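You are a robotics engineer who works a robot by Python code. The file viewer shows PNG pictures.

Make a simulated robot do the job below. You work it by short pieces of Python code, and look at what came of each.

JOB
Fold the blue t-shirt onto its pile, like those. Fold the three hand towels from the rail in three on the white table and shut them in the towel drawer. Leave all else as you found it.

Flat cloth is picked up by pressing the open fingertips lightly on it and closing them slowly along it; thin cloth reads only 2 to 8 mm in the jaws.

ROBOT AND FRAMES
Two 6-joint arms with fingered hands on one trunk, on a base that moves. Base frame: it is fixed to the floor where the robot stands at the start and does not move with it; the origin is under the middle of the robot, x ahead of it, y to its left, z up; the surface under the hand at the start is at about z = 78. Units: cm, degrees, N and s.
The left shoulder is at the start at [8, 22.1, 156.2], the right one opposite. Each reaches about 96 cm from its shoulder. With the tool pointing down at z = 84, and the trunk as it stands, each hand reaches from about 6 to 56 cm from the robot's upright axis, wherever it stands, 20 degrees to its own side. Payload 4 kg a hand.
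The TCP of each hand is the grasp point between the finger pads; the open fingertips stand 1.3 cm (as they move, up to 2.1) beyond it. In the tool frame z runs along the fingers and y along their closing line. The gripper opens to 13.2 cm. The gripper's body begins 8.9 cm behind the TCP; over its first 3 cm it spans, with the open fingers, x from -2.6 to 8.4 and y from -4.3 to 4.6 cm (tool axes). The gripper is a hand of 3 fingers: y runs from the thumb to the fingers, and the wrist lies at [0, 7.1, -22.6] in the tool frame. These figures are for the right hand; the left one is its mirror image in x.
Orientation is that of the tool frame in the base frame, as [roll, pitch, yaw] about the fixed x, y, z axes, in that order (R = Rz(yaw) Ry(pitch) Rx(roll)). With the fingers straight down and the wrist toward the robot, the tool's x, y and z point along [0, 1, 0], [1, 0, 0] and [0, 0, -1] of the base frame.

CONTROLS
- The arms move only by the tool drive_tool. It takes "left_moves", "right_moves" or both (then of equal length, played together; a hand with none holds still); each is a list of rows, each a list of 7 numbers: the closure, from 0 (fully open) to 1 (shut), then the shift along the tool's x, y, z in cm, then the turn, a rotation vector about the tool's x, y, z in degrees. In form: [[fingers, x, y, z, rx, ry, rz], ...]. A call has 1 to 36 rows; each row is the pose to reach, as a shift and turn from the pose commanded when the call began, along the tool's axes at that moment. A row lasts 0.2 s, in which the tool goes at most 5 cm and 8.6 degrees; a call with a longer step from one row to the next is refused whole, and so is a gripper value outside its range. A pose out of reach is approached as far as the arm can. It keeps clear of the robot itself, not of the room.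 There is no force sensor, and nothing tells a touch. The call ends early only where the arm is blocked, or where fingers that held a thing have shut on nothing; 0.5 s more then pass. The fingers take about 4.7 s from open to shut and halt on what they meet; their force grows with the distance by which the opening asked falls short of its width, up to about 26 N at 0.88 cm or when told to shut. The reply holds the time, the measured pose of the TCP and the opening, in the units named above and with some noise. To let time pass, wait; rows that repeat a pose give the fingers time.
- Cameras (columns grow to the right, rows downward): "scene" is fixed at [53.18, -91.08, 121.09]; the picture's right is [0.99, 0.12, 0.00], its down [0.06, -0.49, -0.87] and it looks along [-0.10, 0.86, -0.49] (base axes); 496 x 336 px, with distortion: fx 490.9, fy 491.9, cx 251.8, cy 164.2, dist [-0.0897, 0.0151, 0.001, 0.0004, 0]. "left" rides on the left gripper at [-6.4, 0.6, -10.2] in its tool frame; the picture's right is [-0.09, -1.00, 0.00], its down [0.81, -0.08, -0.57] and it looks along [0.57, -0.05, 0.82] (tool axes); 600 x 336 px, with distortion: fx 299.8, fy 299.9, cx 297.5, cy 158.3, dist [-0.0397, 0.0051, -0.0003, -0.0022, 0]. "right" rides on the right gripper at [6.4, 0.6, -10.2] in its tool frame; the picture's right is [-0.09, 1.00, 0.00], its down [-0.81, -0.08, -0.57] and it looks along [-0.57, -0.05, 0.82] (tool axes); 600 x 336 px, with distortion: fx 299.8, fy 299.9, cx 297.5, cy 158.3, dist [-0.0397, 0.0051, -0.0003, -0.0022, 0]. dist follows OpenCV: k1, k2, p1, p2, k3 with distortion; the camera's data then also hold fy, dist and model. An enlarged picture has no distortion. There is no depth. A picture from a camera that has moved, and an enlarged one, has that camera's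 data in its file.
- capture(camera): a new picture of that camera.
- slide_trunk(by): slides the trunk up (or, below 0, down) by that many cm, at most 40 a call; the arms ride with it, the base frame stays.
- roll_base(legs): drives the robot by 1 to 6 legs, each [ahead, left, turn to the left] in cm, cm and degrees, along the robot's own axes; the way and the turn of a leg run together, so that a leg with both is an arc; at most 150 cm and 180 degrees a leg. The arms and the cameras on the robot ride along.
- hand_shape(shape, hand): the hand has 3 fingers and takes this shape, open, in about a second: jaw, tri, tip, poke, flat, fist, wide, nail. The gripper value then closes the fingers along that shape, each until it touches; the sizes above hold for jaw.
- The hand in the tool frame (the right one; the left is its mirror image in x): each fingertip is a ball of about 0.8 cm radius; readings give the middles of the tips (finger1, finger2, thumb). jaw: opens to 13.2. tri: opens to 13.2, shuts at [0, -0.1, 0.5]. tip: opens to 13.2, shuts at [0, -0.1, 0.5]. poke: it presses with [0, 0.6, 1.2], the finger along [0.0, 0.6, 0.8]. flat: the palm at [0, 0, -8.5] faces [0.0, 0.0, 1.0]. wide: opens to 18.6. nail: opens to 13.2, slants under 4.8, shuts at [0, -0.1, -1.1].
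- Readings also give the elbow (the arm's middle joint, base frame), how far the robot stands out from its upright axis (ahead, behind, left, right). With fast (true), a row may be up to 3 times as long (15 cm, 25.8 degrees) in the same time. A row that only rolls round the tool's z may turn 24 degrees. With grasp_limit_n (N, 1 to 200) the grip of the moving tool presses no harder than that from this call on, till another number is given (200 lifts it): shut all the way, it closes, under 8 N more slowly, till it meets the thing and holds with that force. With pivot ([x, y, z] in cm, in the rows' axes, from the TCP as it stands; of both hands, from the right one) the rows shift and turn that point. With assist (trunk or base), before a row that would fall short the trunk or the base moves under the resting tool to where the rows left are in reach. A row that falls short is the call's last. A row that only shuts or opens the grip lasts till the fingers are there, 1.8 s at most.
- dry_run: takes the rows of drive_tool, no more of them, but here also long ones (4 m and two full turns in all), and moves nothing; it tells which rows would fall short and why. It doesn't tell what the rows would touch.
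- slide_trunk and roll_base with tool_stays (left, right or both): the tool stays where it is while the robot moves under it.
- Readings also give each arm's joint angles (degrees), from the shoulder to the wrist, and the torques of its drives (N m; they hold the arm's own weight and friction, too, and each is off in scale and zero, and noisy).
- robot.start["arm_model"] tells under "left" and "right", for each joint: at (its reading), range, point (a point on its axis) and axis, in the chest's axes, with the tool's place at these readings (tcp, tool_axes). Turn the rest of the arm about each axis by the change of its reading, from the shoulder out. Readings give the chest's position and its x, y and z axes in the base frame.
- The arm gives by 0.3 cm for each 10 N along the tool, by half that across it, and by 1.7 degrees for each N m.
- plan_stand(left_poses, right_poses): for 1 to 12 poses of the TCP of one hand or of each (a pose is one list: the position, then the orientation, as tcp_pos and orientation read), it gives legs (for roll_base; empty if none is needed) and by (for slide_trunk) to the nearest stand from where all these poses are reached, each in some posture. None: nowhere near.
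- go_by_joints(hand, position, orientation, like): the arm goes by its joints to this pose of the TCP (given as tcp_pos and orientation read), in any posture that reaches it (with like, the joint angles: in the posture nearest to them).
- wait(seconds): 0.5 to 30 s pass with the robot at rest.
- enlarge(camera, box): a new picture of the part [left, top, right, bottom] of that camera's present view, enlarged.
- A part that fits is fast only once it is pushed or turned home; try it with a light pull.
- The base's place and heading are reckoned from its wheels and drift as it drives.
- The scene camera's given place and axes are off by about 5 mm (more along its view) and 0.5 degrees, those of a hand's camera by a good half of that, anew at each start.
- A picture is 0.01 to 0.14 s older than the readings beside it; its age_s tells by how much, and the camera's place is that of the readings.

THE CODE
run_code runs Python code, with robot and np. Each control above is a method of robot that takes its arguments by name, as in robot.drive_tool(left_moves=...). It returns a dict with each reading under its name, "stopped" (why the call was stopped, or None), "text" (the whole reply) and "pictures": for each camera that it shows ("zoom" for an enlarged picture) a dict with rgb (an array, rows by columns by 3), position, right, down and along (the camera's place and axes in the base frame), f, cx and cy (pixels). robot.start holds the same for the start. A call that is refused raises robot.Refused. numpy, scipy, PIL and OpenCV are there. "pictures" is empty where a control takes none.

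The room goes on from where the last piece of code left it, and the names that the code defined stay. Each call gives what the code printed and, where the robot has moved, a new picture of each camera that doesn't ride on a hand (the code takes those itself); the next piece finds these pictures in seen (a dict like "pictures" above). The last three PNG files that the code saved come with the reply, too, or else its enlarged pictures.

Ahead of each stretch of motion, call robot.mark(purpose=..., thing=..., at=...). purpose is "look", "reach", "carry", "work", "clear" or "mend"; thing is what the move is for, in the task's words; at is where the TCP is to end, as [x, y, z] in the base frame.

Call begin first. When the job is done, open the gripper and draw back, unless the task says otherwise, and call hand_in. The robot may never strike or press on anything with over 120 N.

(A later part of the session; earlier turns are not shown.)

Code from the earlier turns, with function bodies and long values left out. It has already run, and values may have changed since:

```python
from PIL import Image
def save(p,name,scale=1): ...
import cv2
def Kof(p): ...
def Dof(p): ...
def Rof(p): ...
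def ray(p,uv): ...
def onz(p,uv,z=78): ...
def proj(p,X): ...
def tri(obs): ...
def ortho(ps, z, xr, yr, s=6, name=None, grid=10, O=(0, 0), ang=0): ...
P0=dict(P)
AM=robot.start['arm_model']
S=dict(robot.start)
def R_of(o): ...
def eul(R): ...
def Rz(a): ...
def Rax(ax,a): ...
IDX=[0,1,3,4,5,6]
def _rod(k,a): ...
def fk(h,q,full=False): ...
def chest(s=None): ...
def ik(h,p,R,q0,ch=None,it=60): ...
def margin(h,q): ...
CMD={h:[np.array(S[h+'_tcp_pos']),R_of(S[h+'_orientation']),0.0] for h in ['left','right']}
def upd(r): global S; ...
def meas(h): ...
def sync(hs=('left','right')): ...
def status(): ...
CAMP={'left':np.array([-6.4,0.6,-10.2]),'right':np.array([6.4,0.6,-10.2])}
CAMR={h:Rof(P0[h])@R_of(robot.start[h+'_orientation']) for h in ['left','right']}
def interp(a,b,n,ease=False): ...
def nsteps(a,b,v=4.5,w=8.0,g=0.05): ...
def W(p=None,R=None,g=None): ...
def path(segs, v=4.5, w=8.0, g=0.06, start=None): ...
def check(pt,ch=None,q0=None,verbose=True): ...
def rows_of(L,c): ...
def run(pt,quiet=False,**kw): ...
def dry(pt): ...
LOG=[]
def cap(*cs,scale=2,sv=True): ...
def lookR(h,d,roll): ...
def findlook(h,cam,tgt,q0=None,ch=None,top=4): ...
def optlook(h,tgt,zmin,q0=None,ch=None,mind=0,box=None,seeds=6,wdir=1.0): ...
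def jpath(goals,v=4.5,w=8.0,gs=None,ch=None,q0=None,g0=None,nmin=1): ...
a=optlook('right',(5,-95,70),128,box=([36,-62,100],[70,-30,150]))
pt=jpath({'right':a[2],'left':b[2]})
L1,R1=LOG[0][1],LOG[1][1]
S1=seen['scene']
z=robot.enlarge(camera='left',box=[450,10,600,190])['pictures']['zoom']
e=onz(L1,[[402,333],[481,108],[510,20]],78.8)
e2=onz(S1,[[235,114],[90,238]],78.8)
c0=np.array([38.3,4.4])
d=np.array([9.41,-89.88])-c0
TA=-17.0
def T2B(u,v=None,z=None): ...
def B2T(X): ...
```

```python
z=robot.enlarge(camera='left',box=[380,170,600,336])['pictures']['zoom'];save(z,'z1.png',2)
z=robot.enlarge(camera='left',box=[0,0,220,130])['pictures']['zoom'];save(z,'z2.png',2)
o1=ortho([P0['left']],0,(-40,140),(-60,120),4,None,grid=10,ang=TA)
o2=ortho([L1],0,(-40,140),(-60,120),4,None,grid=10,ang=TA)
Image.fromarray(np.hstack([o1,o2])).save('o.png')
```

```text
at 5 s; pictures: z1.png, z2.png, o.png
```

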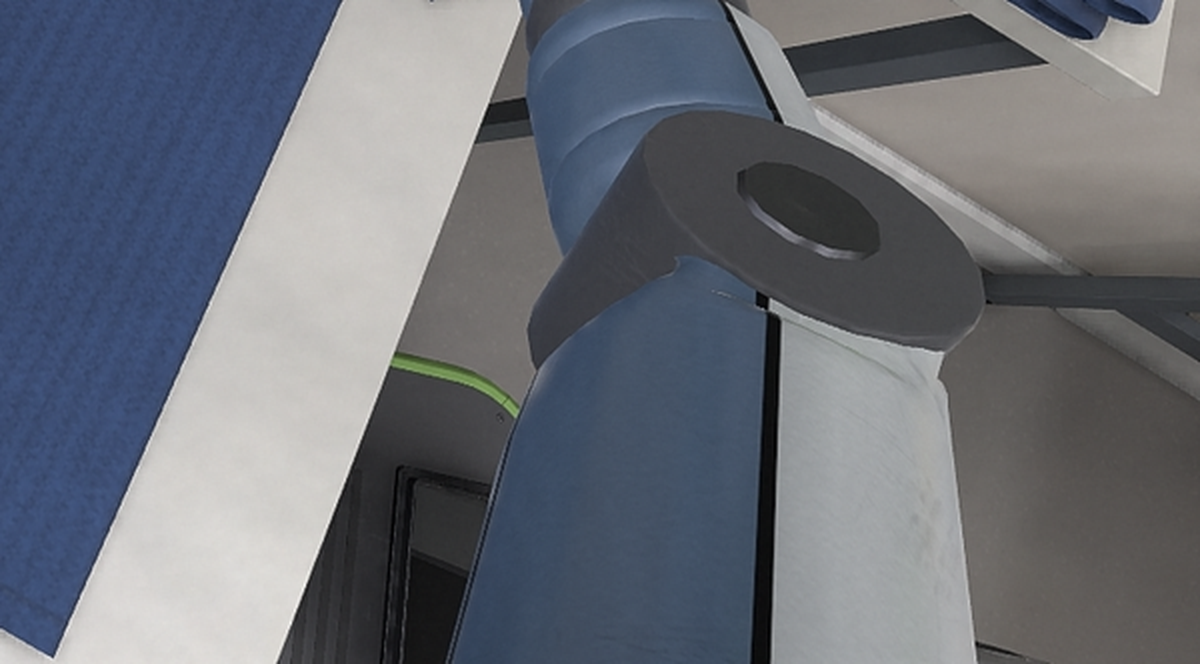

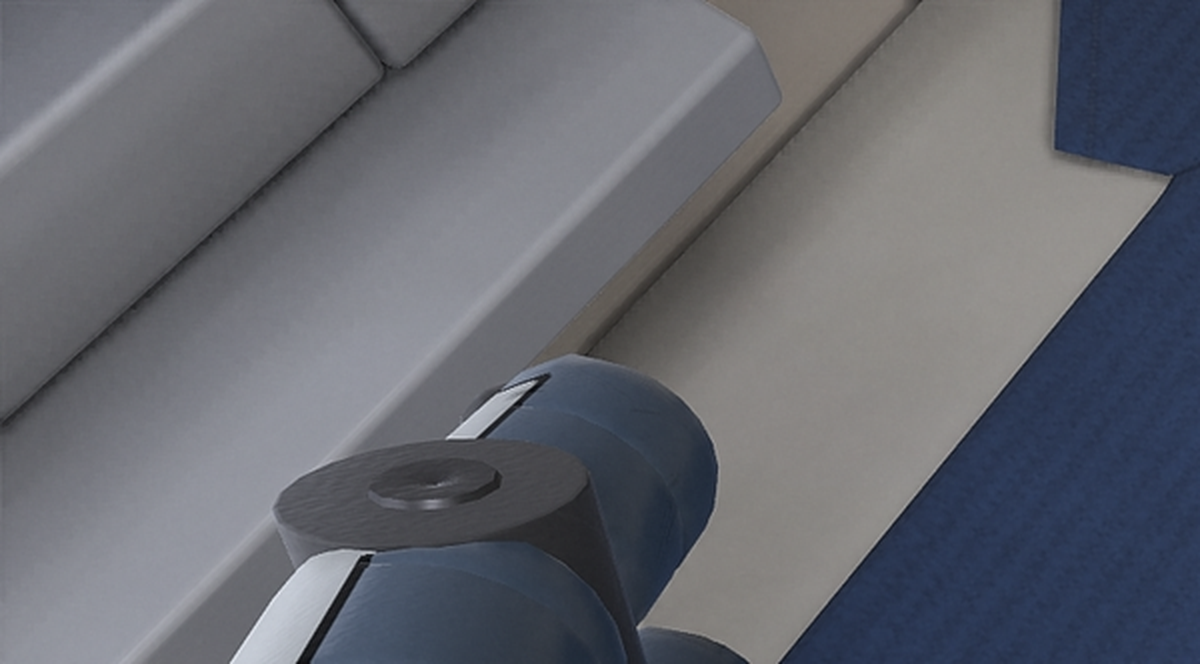

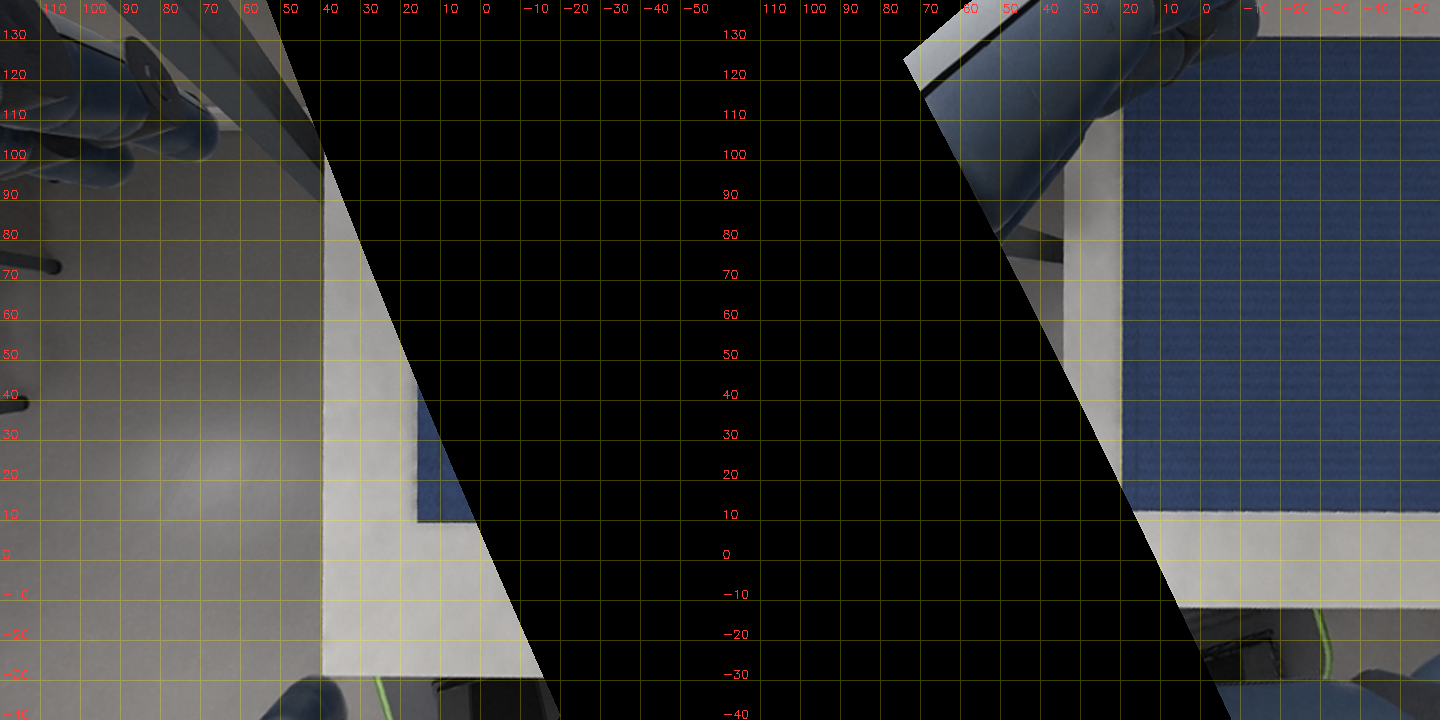

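```python
def RT(h,tilt=0,dirn=0,side=0):
    # closing line across the heading dirn (table frame), camera on the far/top side; fingers tilted forward by tilt
    R0=R_of([180,0,0]) if h=='right' else R_of([180,0,180])
    return Rz(TA+dirn)@Rax([0,1,0],-tilt)@Rax([1,0,0],side)@R0
def chT(u,v,z,hd=0):
    R=Rz(TA+hd);return T2B(u,v,z)+R@np.array([0.42,-0.5,0]),R
QS={'left':np.array([0,40,0,70,0,-60,-85.]),'right':np.array([0,40,0,70,0,-60,85.])}
def iks(h,p,R,ch,n=8,q0=None):
    rs=np.random.RandomState(1);sol=[]
    for k in range(n):
        q=np.array(q0 if q0 is not None else QS[h],float)
        if k: q[IDX]+=rs.randn(6)*np.array([20,20,20,70,50,70])
        rg=np.array(AM[h]['range']);q=np.clip(q,rg[:,0],rg[:,1])
        q,e=ik(h,p,R,q,ch,it=80)
        if e<0.1 and not any(np.abs(q-s).max()<3 for s in sol): sol.append(q)
    return sol
for su in [0,10,20,25]:
  for cz in [156,140,125]:
    ch=chT(su,-21,cz);out=[]
    for h,p,t in [('left',(46.5,6,80.5),30),('right',(37.5,-41,80.5),30),('left',(66.5,6,81),0),('right',(75.5,-41,81),0),('left',(93.5,6,80.5),25),('right',(102.5,-41,80.5),25),('right',(102.5,-41,80.5),45),('left',(73,6,82),60),('right',(64,-41,82),60)]:
        q,e=ik(h,T2B(*p),RT(h,t),QS[h],ch,it=100);out.append('%3.0f'%margin(h,q) if e<0.1 else ' - ')
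    print(su,cz,out)
print(iks('left',T2B(46.5,6,80.5),RT('left',30),chT(5,-21,135)),iks('right',T2B(37.5,-41,80.5),RT('right',30),chT(5,-21,135)))
a=optlook('left',T2B(45,-25,30),0,q0=[10,20,0,90,0,-60,-80],box=([15,15,80],[30,32,92]))
```

```text
0 156 [' - ', ' 45', ' - ', ' - ', ' - ', ' - ', ' - ', ' - ', ' - ']
0 140 [' - ', ' 30', ' - ', ' - ', ' - ', ' - ', ' - ', ' 56', ' 64']
0 125 [' - ', '  6', ' - ', ' 23', ' - ', ' - ', ' - ', ' 47', ' 40']
10 156 [' - ', ' 34', ' - ', ' - ', ' - ', ' - ', ' - ', ' - ', ' 47']
10 140 [' - ', ' 22', ' - ', ' 27', ' - ', ' - ', ' - ', ' 53', ' 51']
10 125 [' - ', ' - ', ' - ', '  8', ' - ', ' - ', ' - ', ' 41', ' 25']
20 156 [' - ', ' - ', ' - ', ' 30', ' - ', ' - ', ' - ', ' 45', ' 51']
20 140 [' - ', ' - ', ' - ', ' 18', ' - ', ' - ', ' - ', ' 47', ' 37']
20 125 [' - ', ' - ', ' - ', '  0', ' - ', ' 39', ' 50', ' 27', ' 15']
25 156 [' - ', ' - ', ' - ', ' 39', ' - ', ' - ', ' - ', ' 50', ' 45']
25 140 [' - ', ' - ', ' - ', ' 16', ' - ', ' 21', ' 42', ' 43', ' 30']
25 125 [' - ', ' - ', ' - ', ' - ', ' - ', ' 32', ' 46', ' 22', ' 11']
[array([ 29.05, -19.67,   0.  , 118.63,  48.47, -94.73,  56.  ]), array([  29.04,  -19.62,    0.  ,  118.59, -131.53,   94.73, -123.98])] [array([ 19.53, -38.36,   0.  , 129.19,  47.81, -82.28,  56.36]), array([  19.56,  -38.35,    0.  ,  129.16, -132.18,   82.28, -123.69])]
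left tcp [ 7.3   8.2  65.67] eul [131.24  24.22  23.25] q [  19   -5    0   14   19  -34 -102] cam [ 1.77 13.75 74.84] along [ 0.49 -0.42 -0.76] right [-0.62  0.45 -0.64]
at 5 s; pictures: none, as the robot has not moved
```

```python
QS['left']=QS['right'].copy()
for su in [0,10,20,25]:
  for cz in [156,148,140,132,125]:
    ch=chT(su,-21,cz);out=[]
    for h,p,t in [('left',(46.5,6,80.5),30),('right',(37.5,-41,80.5),30),('left',(46.5,6,80.5),0),('right',(37.5,-41,80.5),0),('left',(66.5,6,81),0),('right',(75.5,-41,81),0),('left',(93.5,6,80.5),0),('left',(93.5,6,80.5),25),('right',(102.5,-41,80.5),0),('right',(102.5,-41,80.5),25),('right',(102.5,-41,80.5),45),('left',(73,6,82),60),('right',(64,-41,82),60)]:
        q,e=ik(h,T2B(*p),RT(h,t),QS[h],ch,it=100);out.append('%3.0f'%margin(h,q) if e<0.1 else ' - ')
    print(su,cz,' '.join(out))
lo=np.array([22,14,84]);hi=np.array([34,26,95])
a=optlook('left',T2B(45,-25,35),0,q0=[10,0,0,90,30,-60,60],box=(lo,hi))
print(B2T(a[0]),B2T(a[0]+a[1]@CAMP['left']))
```

```text
0 156  46  45  32  35  -   -   -   -   -   -   -   -   - 
0 148  37  40  19  24  -   -   -   -   -   -   -   10  58
0 140  28  30   8  14  26  -   -   -   -   -   -   56  64
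0 132  19  17  -    4  13  -   -   -   -   -   -   53  50
0 125  11   6  -   -    5  23  -   -   -   -   -   47  40
10 156  39  34  26  34  -   -   -   -   -   -   -   -   47
10 148  31  27  15  24  26  -   -   -   -   -   -   56  56
10 140  22  22   4  14  14  27  -   -   -   -   -   53  51
10 132  13  10  -    4   4  16  -   -   -   -   -   48  37
10 125   5  -   -   -   -    8  -   27  -   -   -   41  25
20 156  26  -   22  32  31  30  -   -   -   -   -   45  51
20 148  17  -   11  22  18  29  -   -   -   -   -   51  42
20 140   8  -    1  13   8  18  -   42  -   -   -   47  37
20 132  -   -   -    3  -    8  -   32  -   10  45  38  27
20 125  -   -   -   -   -    0  17  24  -   39  50  27  15
25 156  17  -   20  26  28  39  -   -   -   -   -   50  45
25 148   7  -    9  16  16  26  -   35  -   -   -   47  36
25 140  -   -   -    7   6  16  18  37  -   21  42  43  30
25 132  -   -   -   -   -    6  17  28  -   41  54  33  23
25 125  -   -   -   -   -   -    8  20  -   32  46  22  11
left tcp [45.68 42.72 88.55] eul [-173.71    8.68 -109.81] q [ 37  -4   0  86  42 -55 103] cam [45.7  47.82 99.48] along [-0.02 -0.47 -0.88] right [ 0.96 -0.26  0.12]
[31.2  54.21 88.55] [29.72 59.09 99.48]
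at 5 s; pictures: none, as the robot has not moved
```

```python
for p,t,dn in [((22,22,92),75,-45),((22,24,92),70,-50),((25,30,92),70,-55),((20,15,92),75,-35),((28,35,92),70,-60),((22,10,92),75,-25)]:
    R=RT('left',t,dn);sol=iks('left',T2B(*p),R,chest(),q0=[20,-10,0,80,30,-60,60])
    print(p,t,dn,'cam',B2T(T2B(*p)+R@CAMP['left']),'along',B2T(R@CAMR['left'][2]),[s.round(0) for s in sol])
```

```text
(22, 22, 92) 75 -45 cam [ 16.63  28.22 100.82] along [ 0.42 -0.49 -0.76] []
(22, 24, 92) 70 -50 cam [ 17.71  30.05 101.5 ] along [ 0.33 -0.47 -0.82] []
(25, 30, 92) 70 -55 cam [ 21.25  36.4  101.5 ] along [ 0.28 -0.5  -0.82] []
(20, 15, 92) 75 -35 cam [ 13.63  20.19 100.82] along [ 0.5  -0.41 -0.76] []
(28, 35, 92) 70 -60 cam [ 24.82  41.71 101.5 ] along [ 0.24 -0.52 -0.82] []
(22, 10, 92) 75 -25 cam [ 14.83  14.01 100.82] along [ 0.56 -0.32 -0.76] [array([ 11., -35.,   0.,  84.,  79., -86., -32.])]
at 5 s; pictures: none, as the robot has not moved
```

```python
print('bench corner',B2T(tri([(S1,[408,43]),(P0['left'],[0,36])])[0]),[B2T(onz(S1,[[408,43]],z)) for z in (80,85,90,95)])
for cam in [(36,44,97),(34,40,96),(40,46,97),(30,36,97)]:
    print(cam);res=findlook('left',T2B(*cam),T2B(42,-25,35),q0=[10,0,0,80,70,-90,0],top=3)
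```

```text
bench corner [67.43 13.36 97.21] [array([[61.62, 84.62, 80.  ]]), array([[63.55, 65.62, 85.  ]]), array([[65.48, 46.62, 90.  ]]), array([[67.41, 27.61, 95.  ]])]
(36, 44, 97)
left turn 76 roll 90 [46.01 22.71 88.9 ] [-130.68   21.37 -163.74] [  36.    7.    0.   50.   79. -106.   34.]
left turn 90 roll 75 [45.99 22.82 88.79] [-136.92   11.94 -155.5 ] [ 34.   0.   0.  64.  80. -94.  51.]
left turn 104 roll 60 [45.93 22.92 88.69] [-144.31    3.51 -146.46] [ 31.  -5.   0.  74.  78. -82.  67.]
(34, 40, 96)
left turn 77 roll 90 [43.28 19.58 87.73] [-131.3    22.72 -162.76] [  34.    0.    0.   56.   80. -103.   32.]
left turn 91 roll 75 [43.25 19.69 87.62] [-137.3    13.35 -154.37] [ 32.  -6.   0.  68.  82. -91.  48.]
left turn 105 roll 60 [43.19 19.8  87.53] [-144.45    4.97 -145.26] [ 28. -11.   0.  78.  80. -77.  64.]
(40, 46, 97)
left turn 76 roll 90 [49.88 23.47 89.  ] [-130.85   19.61 -165.72] [  33.   17.    0.   36.   78. -104.   32.]
left turn 90 roll 75 [49.86 23.57 88.88] [-137.34   10.22 -157.5 ] [ 31.   8.   0.  55.  80. -93.  52.]
left turn 104 roll 60 [49.8  23.68 88.79] [-144.99    1.87 -148.41] [ 29.   2.   0.  67.  77. -82.  69.]
(30, 36, 97)
left turn 77 roll 90 [38.94 17.15 88.46] [-132.29   25.32 -160.92] [  35.  -10.    0.   69.   80. -102.   32.]
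left turn 82 roll -120 [37.83 16.98 88.74] [118.17  42.34 -16.48] [   9.   28.    0.   25.    4. -100. -108.]
left turn 91 roll 75 [38.92 17.26 88.35] [-137.83   16.06 -152.26] [ 32. -16.   0.  78.  82. -89.  46.]
at 5 s; pictures: none, as the robot has not moved
```

```python
res=findlook('left',T2B(36,44,97),T2B(42,-25,35),q0=[10,0,0,80,70,-90,0],top=1)
qL=res[0][4]
qR,e=ik('right',[39,-21,98],Rz(17)@RT('right',25),QS['right']);print(qR,e)
pt=jpath({'left':qL,'right':qR},gs={'right':0.6});check(pt)
for h in pt: print(h,np.array([B2T(x[0]) for x in pt[h]])[::2].round(0).tolist())
cp,cR=chest()
for u in np.linspace(0,1,6):
    q=np.array(S['left_joint angles'])*(1-u)+qL*u
    print(B2T(fk('left',q,True)[2][[2,4]]@cR.T+cp).round(0).tolist())
```

```text
left turn 76 roll 90 [46.01 22.71 88.9 ] [-130.68   21.37 -163.74] [  36.    7.    0.   50.   79. -106.   34.]
[ 15.62 -24.58   0.   117.57  45.25 -84.1   63.92] 0.0007978507695270526
left rows 19 worst err 0.02 margin 8 maxstep 6 end q [  36.    7.    0.   50.   79. -106.   34.] bad []
right rows 19 worst err 0.00 margin 9 maxstep 4 end q [ 16. -25.   0. 118.  45. -84.  64.] bad []
left [[69.0, 2.0, 121.0], [68.0, 9.0, 116.0], [66.0, 15.0, 112.0], [63.0, 21.0, 107.0], [60.0, 25.0, 103.0], [56.0, 29.0, 100.0], [51.0, 32.0, 96.0], [46.0, 34.0, 93.0], [42.0, 35.0, 91.0], [37.0, 35.0, 89.0]]
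right [[75.0, -40.0, 117.0], [74.0, -36.0, 112.0], [71.0, -32.0, 108.0], [68.0, -28.0, 104.0], [65.0, -25.0, 101.0], [61.0, -21.0, 99.0], [57.0, -17.0, 98.0], [52.0, -14.0, 97.0], [48.0, -11.0, 97.0], [43.0, -9.0, 98.0]]
[[35.0, 21.0, 139.0], [69.0, 18.0, 138.0]]
[[31.0, 27.0, 133.0], [65.0, 31.0, 128.0]]
[[26.0, 31.0, 128.0], [57.0, 42.0, 118.0]]
[[19.0, 34.0, 125.0], [46.0, 49.0, 110.0]]
[[12.0, 33.0, 121.0], [34.0, 52.0, 103.0]]
[[6.0, 30.0, 119.0], [23.0, 51.0, 98.0]]
at 5 s; pictures: none, as the robot has not moved
```

```python
robot.mark(purpose='look',thing='room under the white table',at=list(map(float,pt['left'][-1][0])))
run(pt)
print(S['right_fingertips'])
cap('left','right')
```

```text
t 10.0 stopped None base [0.05, 0.32, 0.0] chest z 156.15
  left [45.75, 22.91, 88.99] [-130.4, 21.5, -163.5] gap 13.19 q [36.3, 6.9, 0.0, 50.3, 78.7, -106.2, 34.0] cmd-meas [ 0.26 -0.2  -0.08]
  right [38.86, -20.84, 98.11] [-180.0, -24.9, 0.0] gap 5.23 q [15.5, -24.9, 0.0, 118.0, 45.2, -84.2, 64.2] cmd-meas [ 0.14 -0.16 -0.11]
[[1.18, 3.39, 0.5], [-1.14, 3.48, 0.53], [0.04, -3.48, 0.36]]
pic 2 left [47.01 31.7  97.03] [-0.15 -0.73 -0.67]
pic 3 right [ 40.38 -21.49 109.98] [-0.18  0.05 -0.98]
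at 10 s; pictures: scene, left.png, right.png
```

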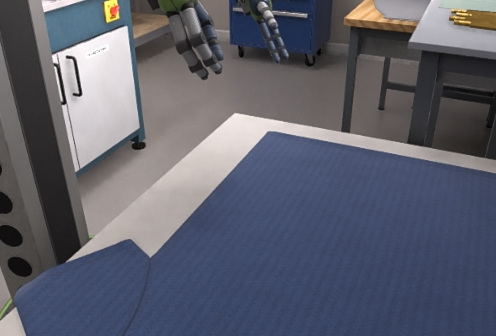

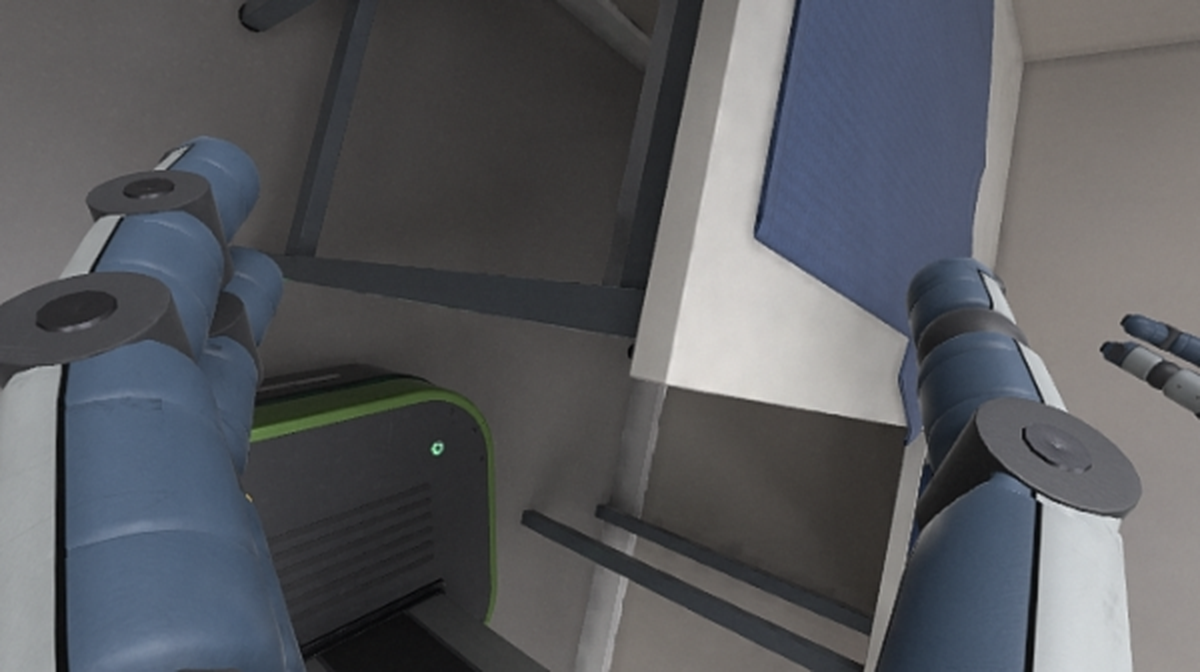

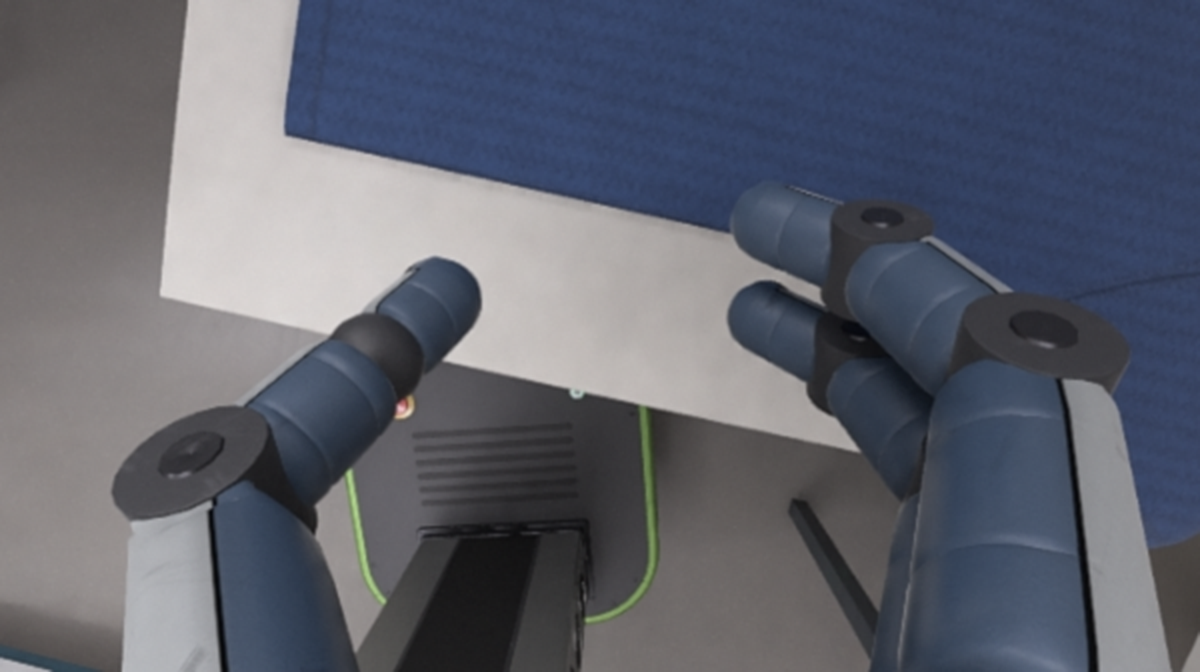

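```python
L2,R2=LOG[2][1],LOG[3][1]
print('wing legs',B2T(onz(L2,[[263,258],[300,256]],0)),B2T(onz(R2,[[398,251]],0)))
print('far legs',B2T(onz(L2,[[315,176],[124,8]],0)))
print('table corner',B2T(tri([(L2,[333,190]),(R2,[80.5,147.5]),(P0['left'],[459,134])])[0]),tri([(L2,[333,190]),(R2,[80.5,147.5]),(P0['left'],[459,134])])[1])
print('hem corner',B2T(tri([(L2,[378,119]),(R2,[142.5,66.5]),(P0['left'],[417,43])])[0]),tri([(L2,[378,119]),(R2,[142.5,66.5]),(P0['left'],[417,43])])[1])
X,e=tri([(L2,[218.5,224]),(R2,[288,196])]);print('led',X,e)
h=X[2]
print('base outline',onz(L2,[[125,218],[200,197],[235,202],[246,225],[247,300]],h),onz(R2,[[324,205],[328,275],[300,310],[180,270]],h))
print('column',onz(R2,[[211,269],[291,265]],h+2))
# left-front leg: lies in the plane v = const, try
for v in (8,10,12,14):
    d=ray(L2,[[318,144],[316,168],[140,127],[140,139]]);o=L2['position'];dT=B2T(d);oT=B2T(o);t=(v-oT[1])/dT[:,1];print(v,(oT+dT*t[:,None]).round(1).tolist())
o1=ortho([L2],0,(-40,120),(-100,40),4,None,grid=10,ang=TA)
o2=ortho([R2],h,(-40,120),(-100,40),4,None,grid=10,ang=TA)
Image.fromarray(np.hstack([o1,o2])).save('o.png')
```

```text
wing legs [[ -2.74 -54.91   0.  ]
 [ -3.5  -81.52   0.  ]] [[ -3.48 -55.29   0.  ]]
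far legs [[ 38.83 -80.73   0.  ]
 [ 73.47  21.13   0.  ]]
table corner [34.96 15.59 77.89] [0.26387362128183695, 0.227213517699924, 0.08555203478243632]
hem corner [45.15  9.26 78.36] [0.19740422450384237, 0.18467756794446974, 0.05566112919390921]
led [ 14.81 -13.23  25.75] [0.524866211894994, 0.5248662118949868]
base outline [[ 23.52  10.71  25.75]
 [ 24.45  -7.93  25.75]
 [ 20.54 -19.13  25.75]
 [ 12.28 -22.93  25.75]
 [-13.21 -22.43  25.75]] [[ 10.75 -23.44  25.75]
 [-11.99 -23.16  25.75]
 [-23.78 -13.52  25.75]
 [ -7.57  23.13  25.75]]
column [[ -6.61  12.3   27.75]
 [ -6.72 -12.26  27.75]]
8 [[41.5, 8.0, 68.4], [37.8, 8.0, 68.9], [41.7, 8.0, -3.2], [38.0, 8.0, -0.9]]
10 [[41.2, 10.0, 69.9], [37.7, 10.0, 70.4], [41.4, 10.0, 2.4], [37.9, 10.0, 4.5]]
12 [[40.9, 12.0, 71.5], [37.6, 12.0, 72.0], [41.1, 12.0, 7.9], [37.7, 12.0, 10.0]]
14 [[40.6, 14.0, 73.1], [37.5, 14.0, 73.6], [40.7, 14.0, 13.5], [37.6, 14.0, 15.4]]
at 10 s; pictures: o.png
```

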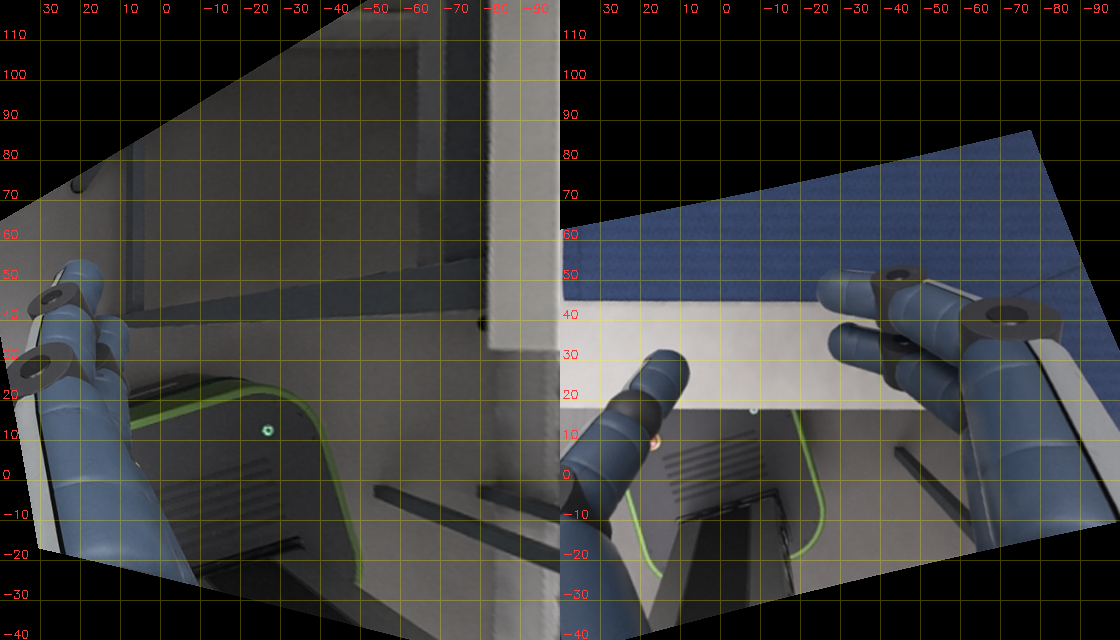

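```python
def baseT():
    x,y,hd=S['robot x, y, heading'];p=B2T([x,y,0]);return np.array([p[0],p[1],hd-TA])
def legs_to(wps,cur=None):
    cur=np.array(baseT() if cur is None else cur,float);L=[]
    for w in wps:
        th=w[2]-cur[2];d=Rz(-(cur[2]+th/2))@np.array([w[0]-cur[0],w[1]-cur[1],0])
        k=1 if abs(th)<1e-3 else (np.radians(th)/2)/np.sin(np.radians(th)/2)
        L.append([float(d[0]*k),float(d[1]*k),float(th)]);cur=np.array(w,float)
    return L
def roll(wps,**kw):
    L=legs_to(wps);print('legs',np.round(L,1).tolist())
    r=robot.roll_base(legs=L,**kw);upd(r);sync();status();print('baseT',baseT());return r
def trunk(z,**kw):
    r=robot.slide_trunk(by=float(z-S['chest position'][2]),**kw);upd(r);sync();status();return r
robot.mark(purpose='reach',thing='blue t-shirt',at=list(map(float,T2B(64,-43,98))))
r=roll([(5,-22,0),(25,-22,0)])
cap('left','right')
```

```text
legs [[1.7, -22.9, -17.0], [20.0, 0.0, 0.0]]
t 14.0 stopped None base [17.29, -28.16, -17.2] chest z 156.15
  left [67.46, -19.57, 89.02] [-130.4, 21.5, 179.4] gap 13.19 q [36.3, 6.9, 0.0, 50.2, 78.7, -106.2, 34.0] cmd-meas [0. 0. 0.]
  right [48.07, -59.4, 98.14] [180.0, -24.9, -17.1] gap 5.23 q [15.5, -24.9, 0.0, 118.0, 45.2, -84.2, 64.2] cmd-meas [0. 0. 0.]
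baseT [ 24.77 -21.87  -0.2 ]
pic 4 left [ 71.25 -11.52  97.08] [-0.36 -0.65 -0.67]
pic 5 right [ 49.34 -60.47 110.02] [-0.15  0.1  -0.98]
at 14 s; pictures: scene, left.png, right.png
```

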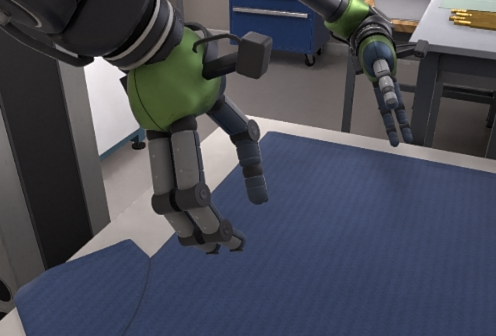

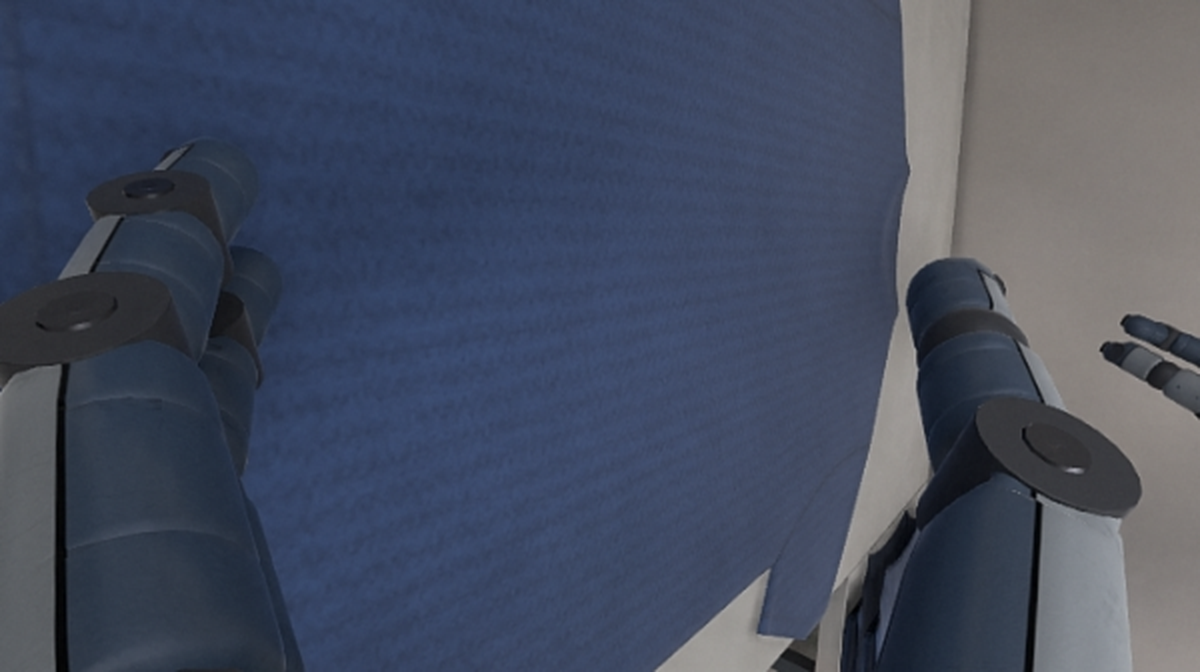

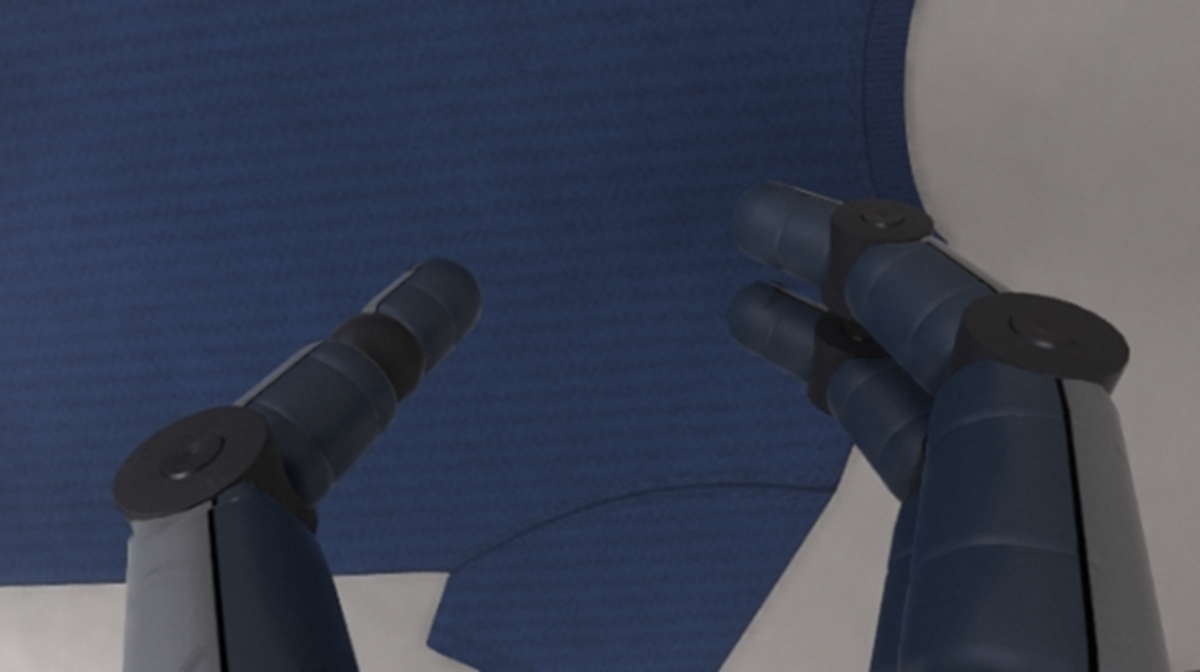

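```python
L3,R3=LOG[4][1],LOG[5][1]
for nm,uvL1,uvR3,uvS in [('armpit',[419.5,152.5],[224.5,286],[150,258]),('low',[434,169.5],[214,322],[130,239]),('shoulder',[438,68],[416,245],None)]:
    print(nm,B2T(onz(L1,[uvL1],78.3)),B2T(onz(R3,[uvR3],78.3)),B2T(onz(S1,[uvS],78.3)) if uvS else '')
print(B2T(tri([(L3,[379,316]),(R3,[214,322])])[0]),B2T(tri([(L3,[385,284]),(R3,[224.5,286])])[0]))
qL,e=ik('left',T2B(47.5,5.0,85),RT('left',0),QS['left']);print(qL,e)
qR,e=ik('right',T2B(38,-41,85),RT('right',0),QS['right']);print(qR,e)
pt=jpath({'left':qL,'right':qR},gs={'left':0.6});check(pt)
def lowest(h,x):
    p,R,g=x;y=7.45-6.65*g;s=1 if h=='right' else -1
    pts=np.array([[1.2,y,0.5],[-1.2,y,0.5],[0,-y,0.4]])@R.T+p
    body=np.array([[s*8.4,0,-9],[-s*2.6,0,-9],[0,5.5,-6],[0,-5.5,-6]])@R.T+p
    return min(pts[:,2].min()-0.8,body[:,2].min()-1)
for h in pt: print(h,[list(B2T(x[0]).round(0))+[round(lowest(h,x))] for x in pt[h]][::2])
```

```text
armpit [[ 44.77 -31.86  78.3 ]] [[ 44.48 -31.69  78.3 ]] [[ 44.71 -30.86  78.3 ]]
low [[ 40.23 -30.16  78.3 ]] [[ 39.62 -29.7   78.3 ]] [[ 39.83 -28.61  78.3 ]]
shoulder [[ 48.73 -54.79  78.3 ]] [[ 48.2 -54.2  78.3]] 
[ 39.87 -29.82  78.42] [ 44.49 -31.68  78.19]
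[ 37.5  -25.43   0.    99.39  30.98 -99.48  50.7 ] 0.0019827835429016873
[ 36.99 -41.65   0.   106.19  30.9  -91.3   46.25] 0.00022351416193075105
left rows 7 worst err 0.00 margin 10 maxstep 7 end q [ 38. -25.   0.  99.  31. -99.  51.] bad []
right rows 7 worst err 0.01 margin 24 maxstep 3 end q [ 37. -42.   0. 106.  31. -91.  46.] bad []
left [[np.float64(67.0), np.float64(1.0), np.float64(87.0), 81], [np.float64(60.0), np.float64(1.0), np.float64(84.0), 80], [np.float64(54.0), np.float64(2.0), np.float64(83.0), 81], [np.float64(47.0), np.float64(5.0), np.float64(85.0), 84]]
right [[np.float64(60.0), np.float64(-44.0), np.float64(96.0), 94], [np.float64(53.0), np.float64(-45.0), np.float64(91.0), 90], [np.float64(45.0), np.float64(-44.0), np.float64(87.0), 86], [np.float64(38.0), np.float64(-41.0), np.float64(85.0), 84]]
at 14 s; pictures: none, as the robot has not moved
```

```python
def bump(pt,h,d):
    n=len(pt[h])
    for i,x in enumerate(pt[h]): x[0]=x[0]+np.array(d)*np.sin(np.pi*(i+1)/n)
pt=jpath({'left':qL,'right':qR},gs={'left':0.6},nmin=14);bump(pt,'left',[0,0,4]);check(pt)
robot.mark(purpose='reach',thing='blue t-shirt (near hem corner and sleeve)',at=list(map(float,pt['right'][-1][0])))
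run(pt)
L,R=cap('left','right',sv=False)
def tips(h):
    p,R=meas(h);return np.array(S[h+'_fingertips'])@R.T+p
def view(ps,ur,vr,z=78.3,s=14,name='o.png',marks=[],grid=5):
    o=ortho(ps,z,ur,vr,s,None,grid=grid,ang=TA)
    for m in marks: cv2.circle(o,(int((vr[1]-m[1])*s),int((ur[1]-m[0])*s)),int(0.8*s),(0,255,0),1)
    if name: Image.fromarray(o).save(name)
    return o
o1=view([L],(25,60),(-10,20),name=None,marks=B2T(tips('left')));o2=view([R],(25,60),(-57,-25),name=None,marks=B2T(tips('right')))
Image.fromarray(np.hstack([o1,o2])).save('o.png');save(R,'right.png',2)
print(S['left_joint torques'],S['right_joint torques'])
```

```text
left rows 14 worst err 0.00 margin 8 maxstep 6 end q [ 38. -25.   0.  99.  31. -99.  51.] bad []
right rows 14 worst err 0.00 margin 24 maxstep 2 end q [ 37. -42.   0. 106.  31. -91.  46.] bad []
OFF left [-15.74   9.56  -3.55]
t: 15.2
left_tcp_pos: [62.62, -18.67, 88.55]
left_orientation: [-141.3, 17.8, 172.4]
left_finger_gap: 11.42
left_shape: jaw
left_fingertips: [[-1.22, 6.23, 0.69], [1.12, 6.17, 0.69], [0.0, -6.07, 0.59]]
left_joint angles: [36.6, -2.7, 0.0, 68.7, 69.8, -106.6, 42.6]
left_joint torques: [0.3, 8.05, 0.78, 4.7, 0.75, -0.42, -0.5]
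left_elbow: [33.1, -8.6, 118.5]
right_tcp_pos: [43.94, -59.52, 94.95]
right_orientation: [178.2, -20.8, -17.3]
right_finger_gap: 5.23
right_shape: jaw
right_fingertips: [[1.18, 3.39, 0.5], [-1.14, 3.48, 0.53], [0.04, -3.48, 0.36]]
right_joint angles: [19.1, -28.1, 0.0, 116.0, 42.7, -84.8, 61.0]
right_joint torques: [-0.69, -1.12, 0.02, 6.91, 0.53, 0.08, 0.07]
right_elbow: [6.7, -43.1, 121.3]
right hand out of reach, approached as far as the arm can: row 3 (row 3: the arm would meet the robot's body; short by 1.2 cm and 1.0 degrees)
left joints allow a turn about the tool's z of: [30.0, -120.0]
right joints allow a turn about the tool's z of: [0.0, -260.0]
trunk travel left (down, up): [-81.4, 2.6]
robot x, y, heading: [17.29, -28.16, -17.2]
stands out: [45.0, 29.0, 46.0, 35.0]
chest position: [17.26, -28.11, 156.15]
chest axes: [[0.9562, -0.2927, -0.0009], [0.2927, 0.9562, -0.0002], [0.0009, 0.0, 1.0]]
pic 6 left [ 67.29 -12.46  97.7 ] [-0.43 -0.5  -0.75]
pic 7 right [ 46.12 -60.54 106.69] [-0.23  0.1  -0.97]
[0.3, 8.05, 0.78, 4.7, 0.75, -0.42, -0.5] [-0.69, -1.12, 0.02, 6.91, 0.53, 0.08, 0.07]
at 15 s; pictures: scene, o.png, right.png
```

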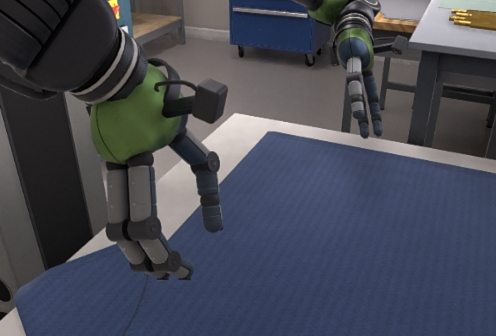

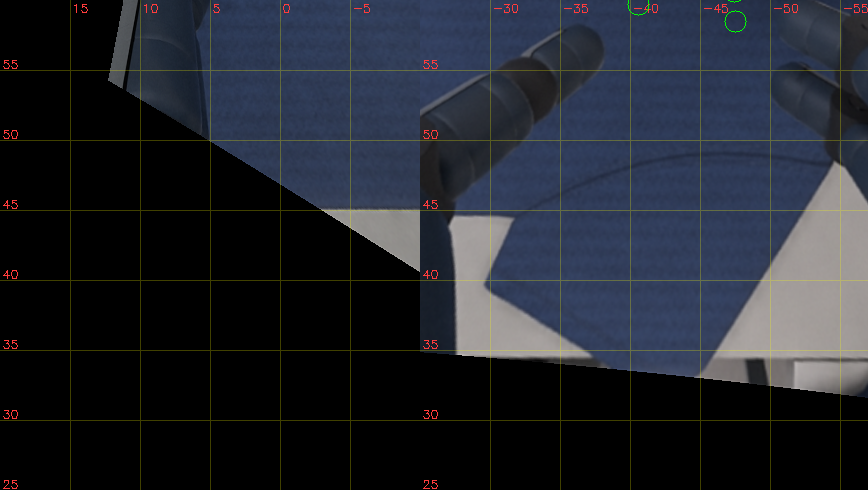

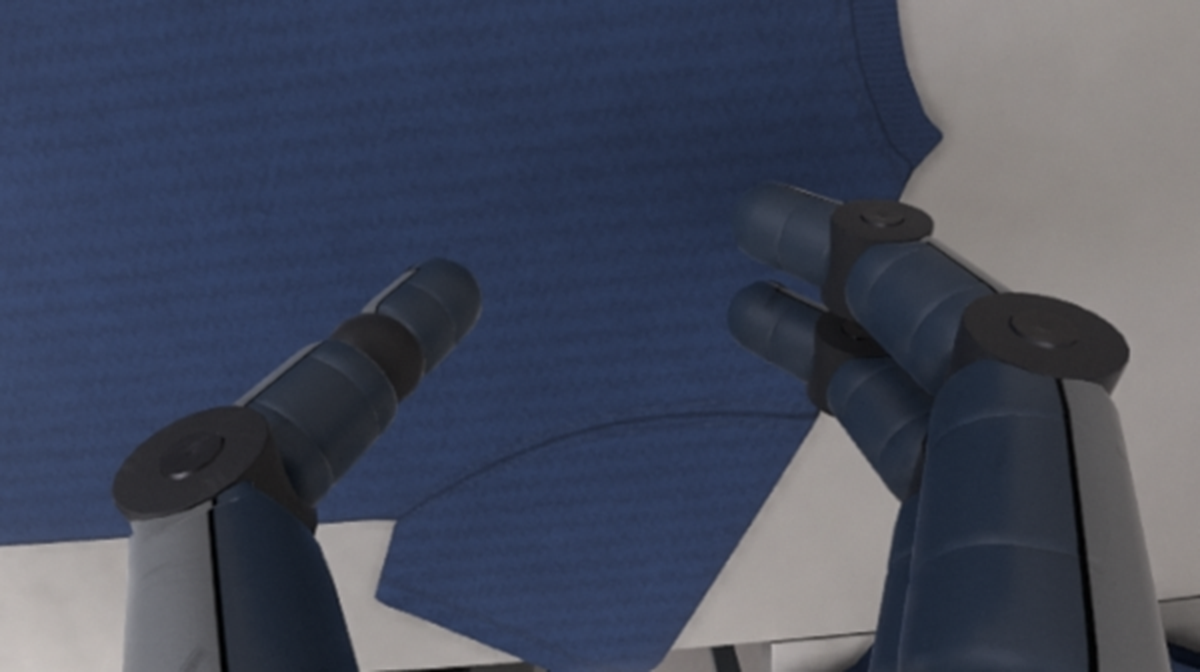

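```python
sync();CMD['left'][2]=0.6*3/14
def elbow_clear(h,q):
    P_,RR,pts,axs=fk(h,q,True);best=99
    for a,b in ((pts[1],pts[2]),(pts[2],pts[4]),(pts[4],P_)):
        for u in np.linspace(0,1,6):
            e=a+(b-a)*u;dx=max(-28-e[0],0,e[0]+6.6);dy=max(abs(e[1])-12.3,0);best=min(best,np.hypot(dx,dy))
    return best
def segd(A,B):
    a=np.linspace(A[0],A[1],9);b=np.linspace(B[0],B[1],9);return np.linalg.norm(a[:,None]-b[None],axis=2).min()
def armsegs(h,q):
    P_,RR,pts,axs=fk(h,q,True);return [(pts[1],pts[2],6),(pts[2],pts[4],5.5),(pts[4],P_-9*RR[:,2],5.5),(P_-9*RR[:,2],P_-2*RR[:,2],3.5),(P_+RR@CAMP[h],P_+RR@CAMP[h],2.5)]
def armgap(qL,qR):
    return min(segd(a[:2],b[:2])-a[2]-b[2] for a in armsegs('left',qL) for b in armsegs('right',qR))
def check(pt,ch=None,q0=None,verbose=True):
    res={};QQ={};cp,cR=ch if ch is not None else chest()
    for h,L in pt.items():
        q=np.array((q0 or {}).get(h,S[h+'_joint angles']),float);worst=0;mm=999;mj=0;bad=[];ec=99;ez=999;QQ[h]=[]
        for i,(p,R,g) in enumerate(L):
            q2,e=ik(h,p,R,q,ch);worst=max(worst,e);mm=min(mm,margin(h,q2));mj=max(mj,np.abs(q2-q).max());q=q2
            ec=min(ec,elbow_clear(h,q));ez=min(ez,(fk(h,q,True)[2][[2,4]]@cR.T+cp)[:,2].min());QQ[h].append(q)
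            if e>0.5:bad.append(i)
        if verbose: print(h,'rows',len(L),'err %.2f margin %.0f maxstep %.0f column %.1f lowest joint z %.0f'%(worst,mm,mj,ec,ez),'end q',q.round(0),'bad',bad)
        res[h]=(worst,mm,mj,q,ec)
    if len(QQ)==2:
        res['gap']=min(armgap(a,b) for a,b in zip(QQ['left'],QQ['right']))
        if verbose: print('arm gap %.1f'%res['gap'])
    return res
def go(pt,**kw):
    n=len(next(iter(pt.values())))
    idx=list(range(n)) if n<=36 else sorted(set(np.linspace(0,n-1,36).round().astype(int)))
    r=robot.dry_run(**{h+'_moves':rows_of([L[i] for i in idx],CMD[h]) for h,L in pt.items()})
    if 'every row is in reach' not in r['text']:
        print('NOT RUN:',r['text']);return None
    return run(pt,**kw)
def arc(h,p0,p1,t0,t1,n,hgt=0.8,g=1.0,dirn=0,side0=0):
    p0=np.array(p0,float);p1=np.array(p1,float);r=np.linalg.norm((p1-p0)[:2])/2;L=[]
    for i in range(1,n+1):
        u=i/n;a=np.pi*u;p=p0+(p1-p0)*(1-np.cos(a))/2;p[2]+=hgt*r*np.sin(a)
        L.append([T2B(*p),RT(h,t0+(t1-t0)*u,dirn,side0*(1-u)),g])
    return L
for su,cz in [(24.8,136),(24.8,132),(24.8,128),(30,140),(30,136)]:
  for t1 in (50,65):
    ch=chT(su,-21.9,cz);print(su,cz,t1)
    q0={'left':ik('left',T2B(92.7,4,79.5),RT('left',20),QS['left'],ch)[0],'right':ik('right',T2B(103,-40,79.5),RT('right',20),QS['right'],ch)[0]}
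    pt={'left':arc('left',(92.7,4,79.5),(74,4,81),20,t1,20),'right':arc('right',(103,-40,79.5),(64,-40,81),20,t1,20)}
    check(pt,ch,q0)
```

```text
24.8 136 50
left rows 20 err 0.00 margin 26 maxstep 4 column 9.7 lowest joint z 95 end q [ 25. -18.   0. 108.  59. -75.  37.] bad []
right rows 20 err 0.02 margin 13 maxstep 18 column 5.8 lowest joint z 96 end q [ 11. -37.   0. 119.  60. -59.  38.] bad []
arm gap 27.1
24.8 136 65
left rows 20 err 0.00 margin 30 maxstep 6 column 7.8 lowest joint z 91 end q [ 28. -21.   0. 102.  73. -70.  14.] bad []
right rows 20 err 0.02 margin 15 maxstep 19 column 4.5 lowest joint z 91 end q [ 14. -39.   0. 111.  79. -54.   9.] bad []
arm gap 24.5
24.8 132 50
left rows 20 err 0.00 margin 21 maxstep 4 column 9.5 lowest joint z 94 end q [ 25. -18.   0. 115.  58. -79.  43.] bad []
right rows 20 err 0.01 margin 8 maxstep 10 column 5.7 lowest joint z 94 end q [ 11. -38.   0. 126.  57. -63.  44.] bad []
arm gap 27.1
24.8 132 65
left rows 20 err 0.00 margin 25 maxstep 6 column 7.1 lowest joint z 91 end q [ 28. -22.   0. 109.  71. -71.  21.] bad []
right rows 20 err 0.01 margin 9 maxstep 11 column 4.2 lowest joint z 91 end q [ 14. -41.   0. 119.  75. -56.  15.] bad []
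arm gap 24.1
24.8 128 50
left rows 20 err 0.00 margin 17 maxstep 4 column 9.8 lowest joint z 90 end q [ 25. -18.   0. 121.  57. -82.  49.] bad []
right rows 20 err 0.00 margin 2 maxstep 8 column 5.6 lowest joint z 90 end q [ 11. -38.   0. 133.  55. -66.  50.] bad []
arm gap 27.4
24.8 128 65
left rows 20 err 0.00 margin 21 maxstep 5 column 6.7 lowest joint z 90 end q [ 28. -23.   0. 116.  69. -74.  27.] bad []
right rows 20 err 0.00 margin 3 maxstep 9 column 3.9 lowest joint z 90 end q [ 14. -43.   0. 127.  71. -57.  22.] bad []
arm gap 24.0
30 140 50
left rows 20 err 0.00 margin 28 maxstep 4 column 5.9 lowest joint z 96 end q [ 31. -24.   0. 105.  61. -76.  27.] bad []
right rows 20 err 0.01 margin 14 maxstep 10 column 2.8 lowest joint z 96 end q [ 18. -42.   0. 114.  66. -60.  24.] bad []
arm gap 21.9
30 140 65
left rows 20 err 0.00 margin 31 maxstep 6 column 4.7 lowest joint z 91 end q [ 36. -25.   0.  97.  75. -74.   3.] bad []
right rows 20 err 0.01 margin 16 maxstep 11 column 0.0 lowest joint z 91 end q [ 27. -42.   0. 105.  81. -64.  -5.] bad []
arm gap 17.1
30 136 50
left rows 20 err 0.00 margin 23 maxstep 4 column 5.2 lowest joint z 96 end q [ 31. -25.   0. 113.  60. -79.  32.] bad []
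right rows 20 err 0.00 margin 8 maxstep 8 column 2.4 lowest joint z 96 end q [ 18. -44.   0. 122.  63. -63.  29.] bad []
arm gap 21.4
30 136 65
left rows 20 err 0.00 margin 27 maxstep 6 column 3.5 lowest joint z 91 end q [ 36. -27.   0. 106.  73. -76.  10.] bad []
right rows 20 err 0.01 margin 9 maxstep 10 column 0.0 lowest joint z 91 end q [ 27. -45.   0. 113.  79. -65.   0.] bad []
arm gap 16.0
at 15 s; pictures: none, as the robot has not moved
```

```python
CZ=133.0
ch=chT(*baseT()[:2],CZ)
qL,e=ik('left',T2B(91,4,86),RT('left',22),QS['left'],ch);print(qL,e)
qR,e=ik('right',T2B(100,-40,86),RT('right',22),QS['right'],ch);print(qR,e)
pt=jpath({'left':qL,'right':qR},gs={'left':0.6},nmin=14);check(pt)
for h in pt: print(h,np.array([list(B2T(x[0]))+[lowest(h,x)] for x in pt[h]])[::2].round(0).tolist())
robot.mark(purpose='reach',thing='blue t-shirt (far hem corner and far sleeve)',at=list(map(float,pt['right'][-1][0])))
r=go(pt)
L,R=cap('left','right')
view([L,R],(60,115),(-70,25),s=10,marks=list(B2T(tips('left')))+list(B2T(tips('right'))))
```

```text
[ 12.65  21.6    0.    86.89  43.77 -95.48  78.9 ] 0.00016138110520390764
[  2.74  34.72   0.    65.52  41.44 -82.89  80.44] 0.00019443479074808173
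left rows 14 err 0.00 margin 10 maxstep 3 column 17.3 lowest joint z 103 end q [ 13.  22.   0.  87.  44. -95.  79.] bad []
right rows 14 err 0.00 margin 30 maxstep 5 column 7.1 lowest joint z 116 end q [  3.  35.   0.  66.  41. -83.  80.] bad []
arm gap 31.8
left [[67.0, 1.0, 89.0, 84.0], [70.0, 3.0, 91.0, 86.0], [74.0, 4.0, 93.0, 89.0], [78.0, 5.0, 96.0, 93.0], [82.0, 6.0, 99.0, 96.0], [85.0, 6.0, 103.0, 101.0], [89.0, 5.0, 107.0, 105.0]]
right [[62.0, -45.0, 95.0, 93.0], [68.0, -45.0, 94.0, 93.0], [74.0, -45.0, 95.0, 93.0], [80.0, -45.0, 97.0, 95.0], [86.0, -44.0, 99.0, 97.0], [92.0, -43.0, 102.0, 101.0], [97.0, -41.0, 107.0, 105.0]]
t 18.7 stopped None base [17.29, -28.16, -17.2] chest z 156.14
  left [87.8, -22.15, 109.09] [-179.9, 22.1, 163.0] gap 5.28 q [13.1, 20.6, 0.0, 88.9, 44.2, -96.1, 79.1] cmd-meas [ 0.07 -0.   -0.  ]
  right [83.67, -66.68, 108.95] [-179.7, -21.6, -16.8] gap 5.23 q [2.5, 33.8, 0.0, 67.5, 41.6, -83.8, 81.2] cmd-meas [-0.08 -0.18  0.14]
pic 8 left [ 89.99 -22.22 120.91] [-0.23  0.01 -0.97]
pic 9 right [ 85.59 -67.99 120.71] [-0.21  0.12 -0.97]
at 19 s; pictures: scene, left.png, right.png, o.png
```

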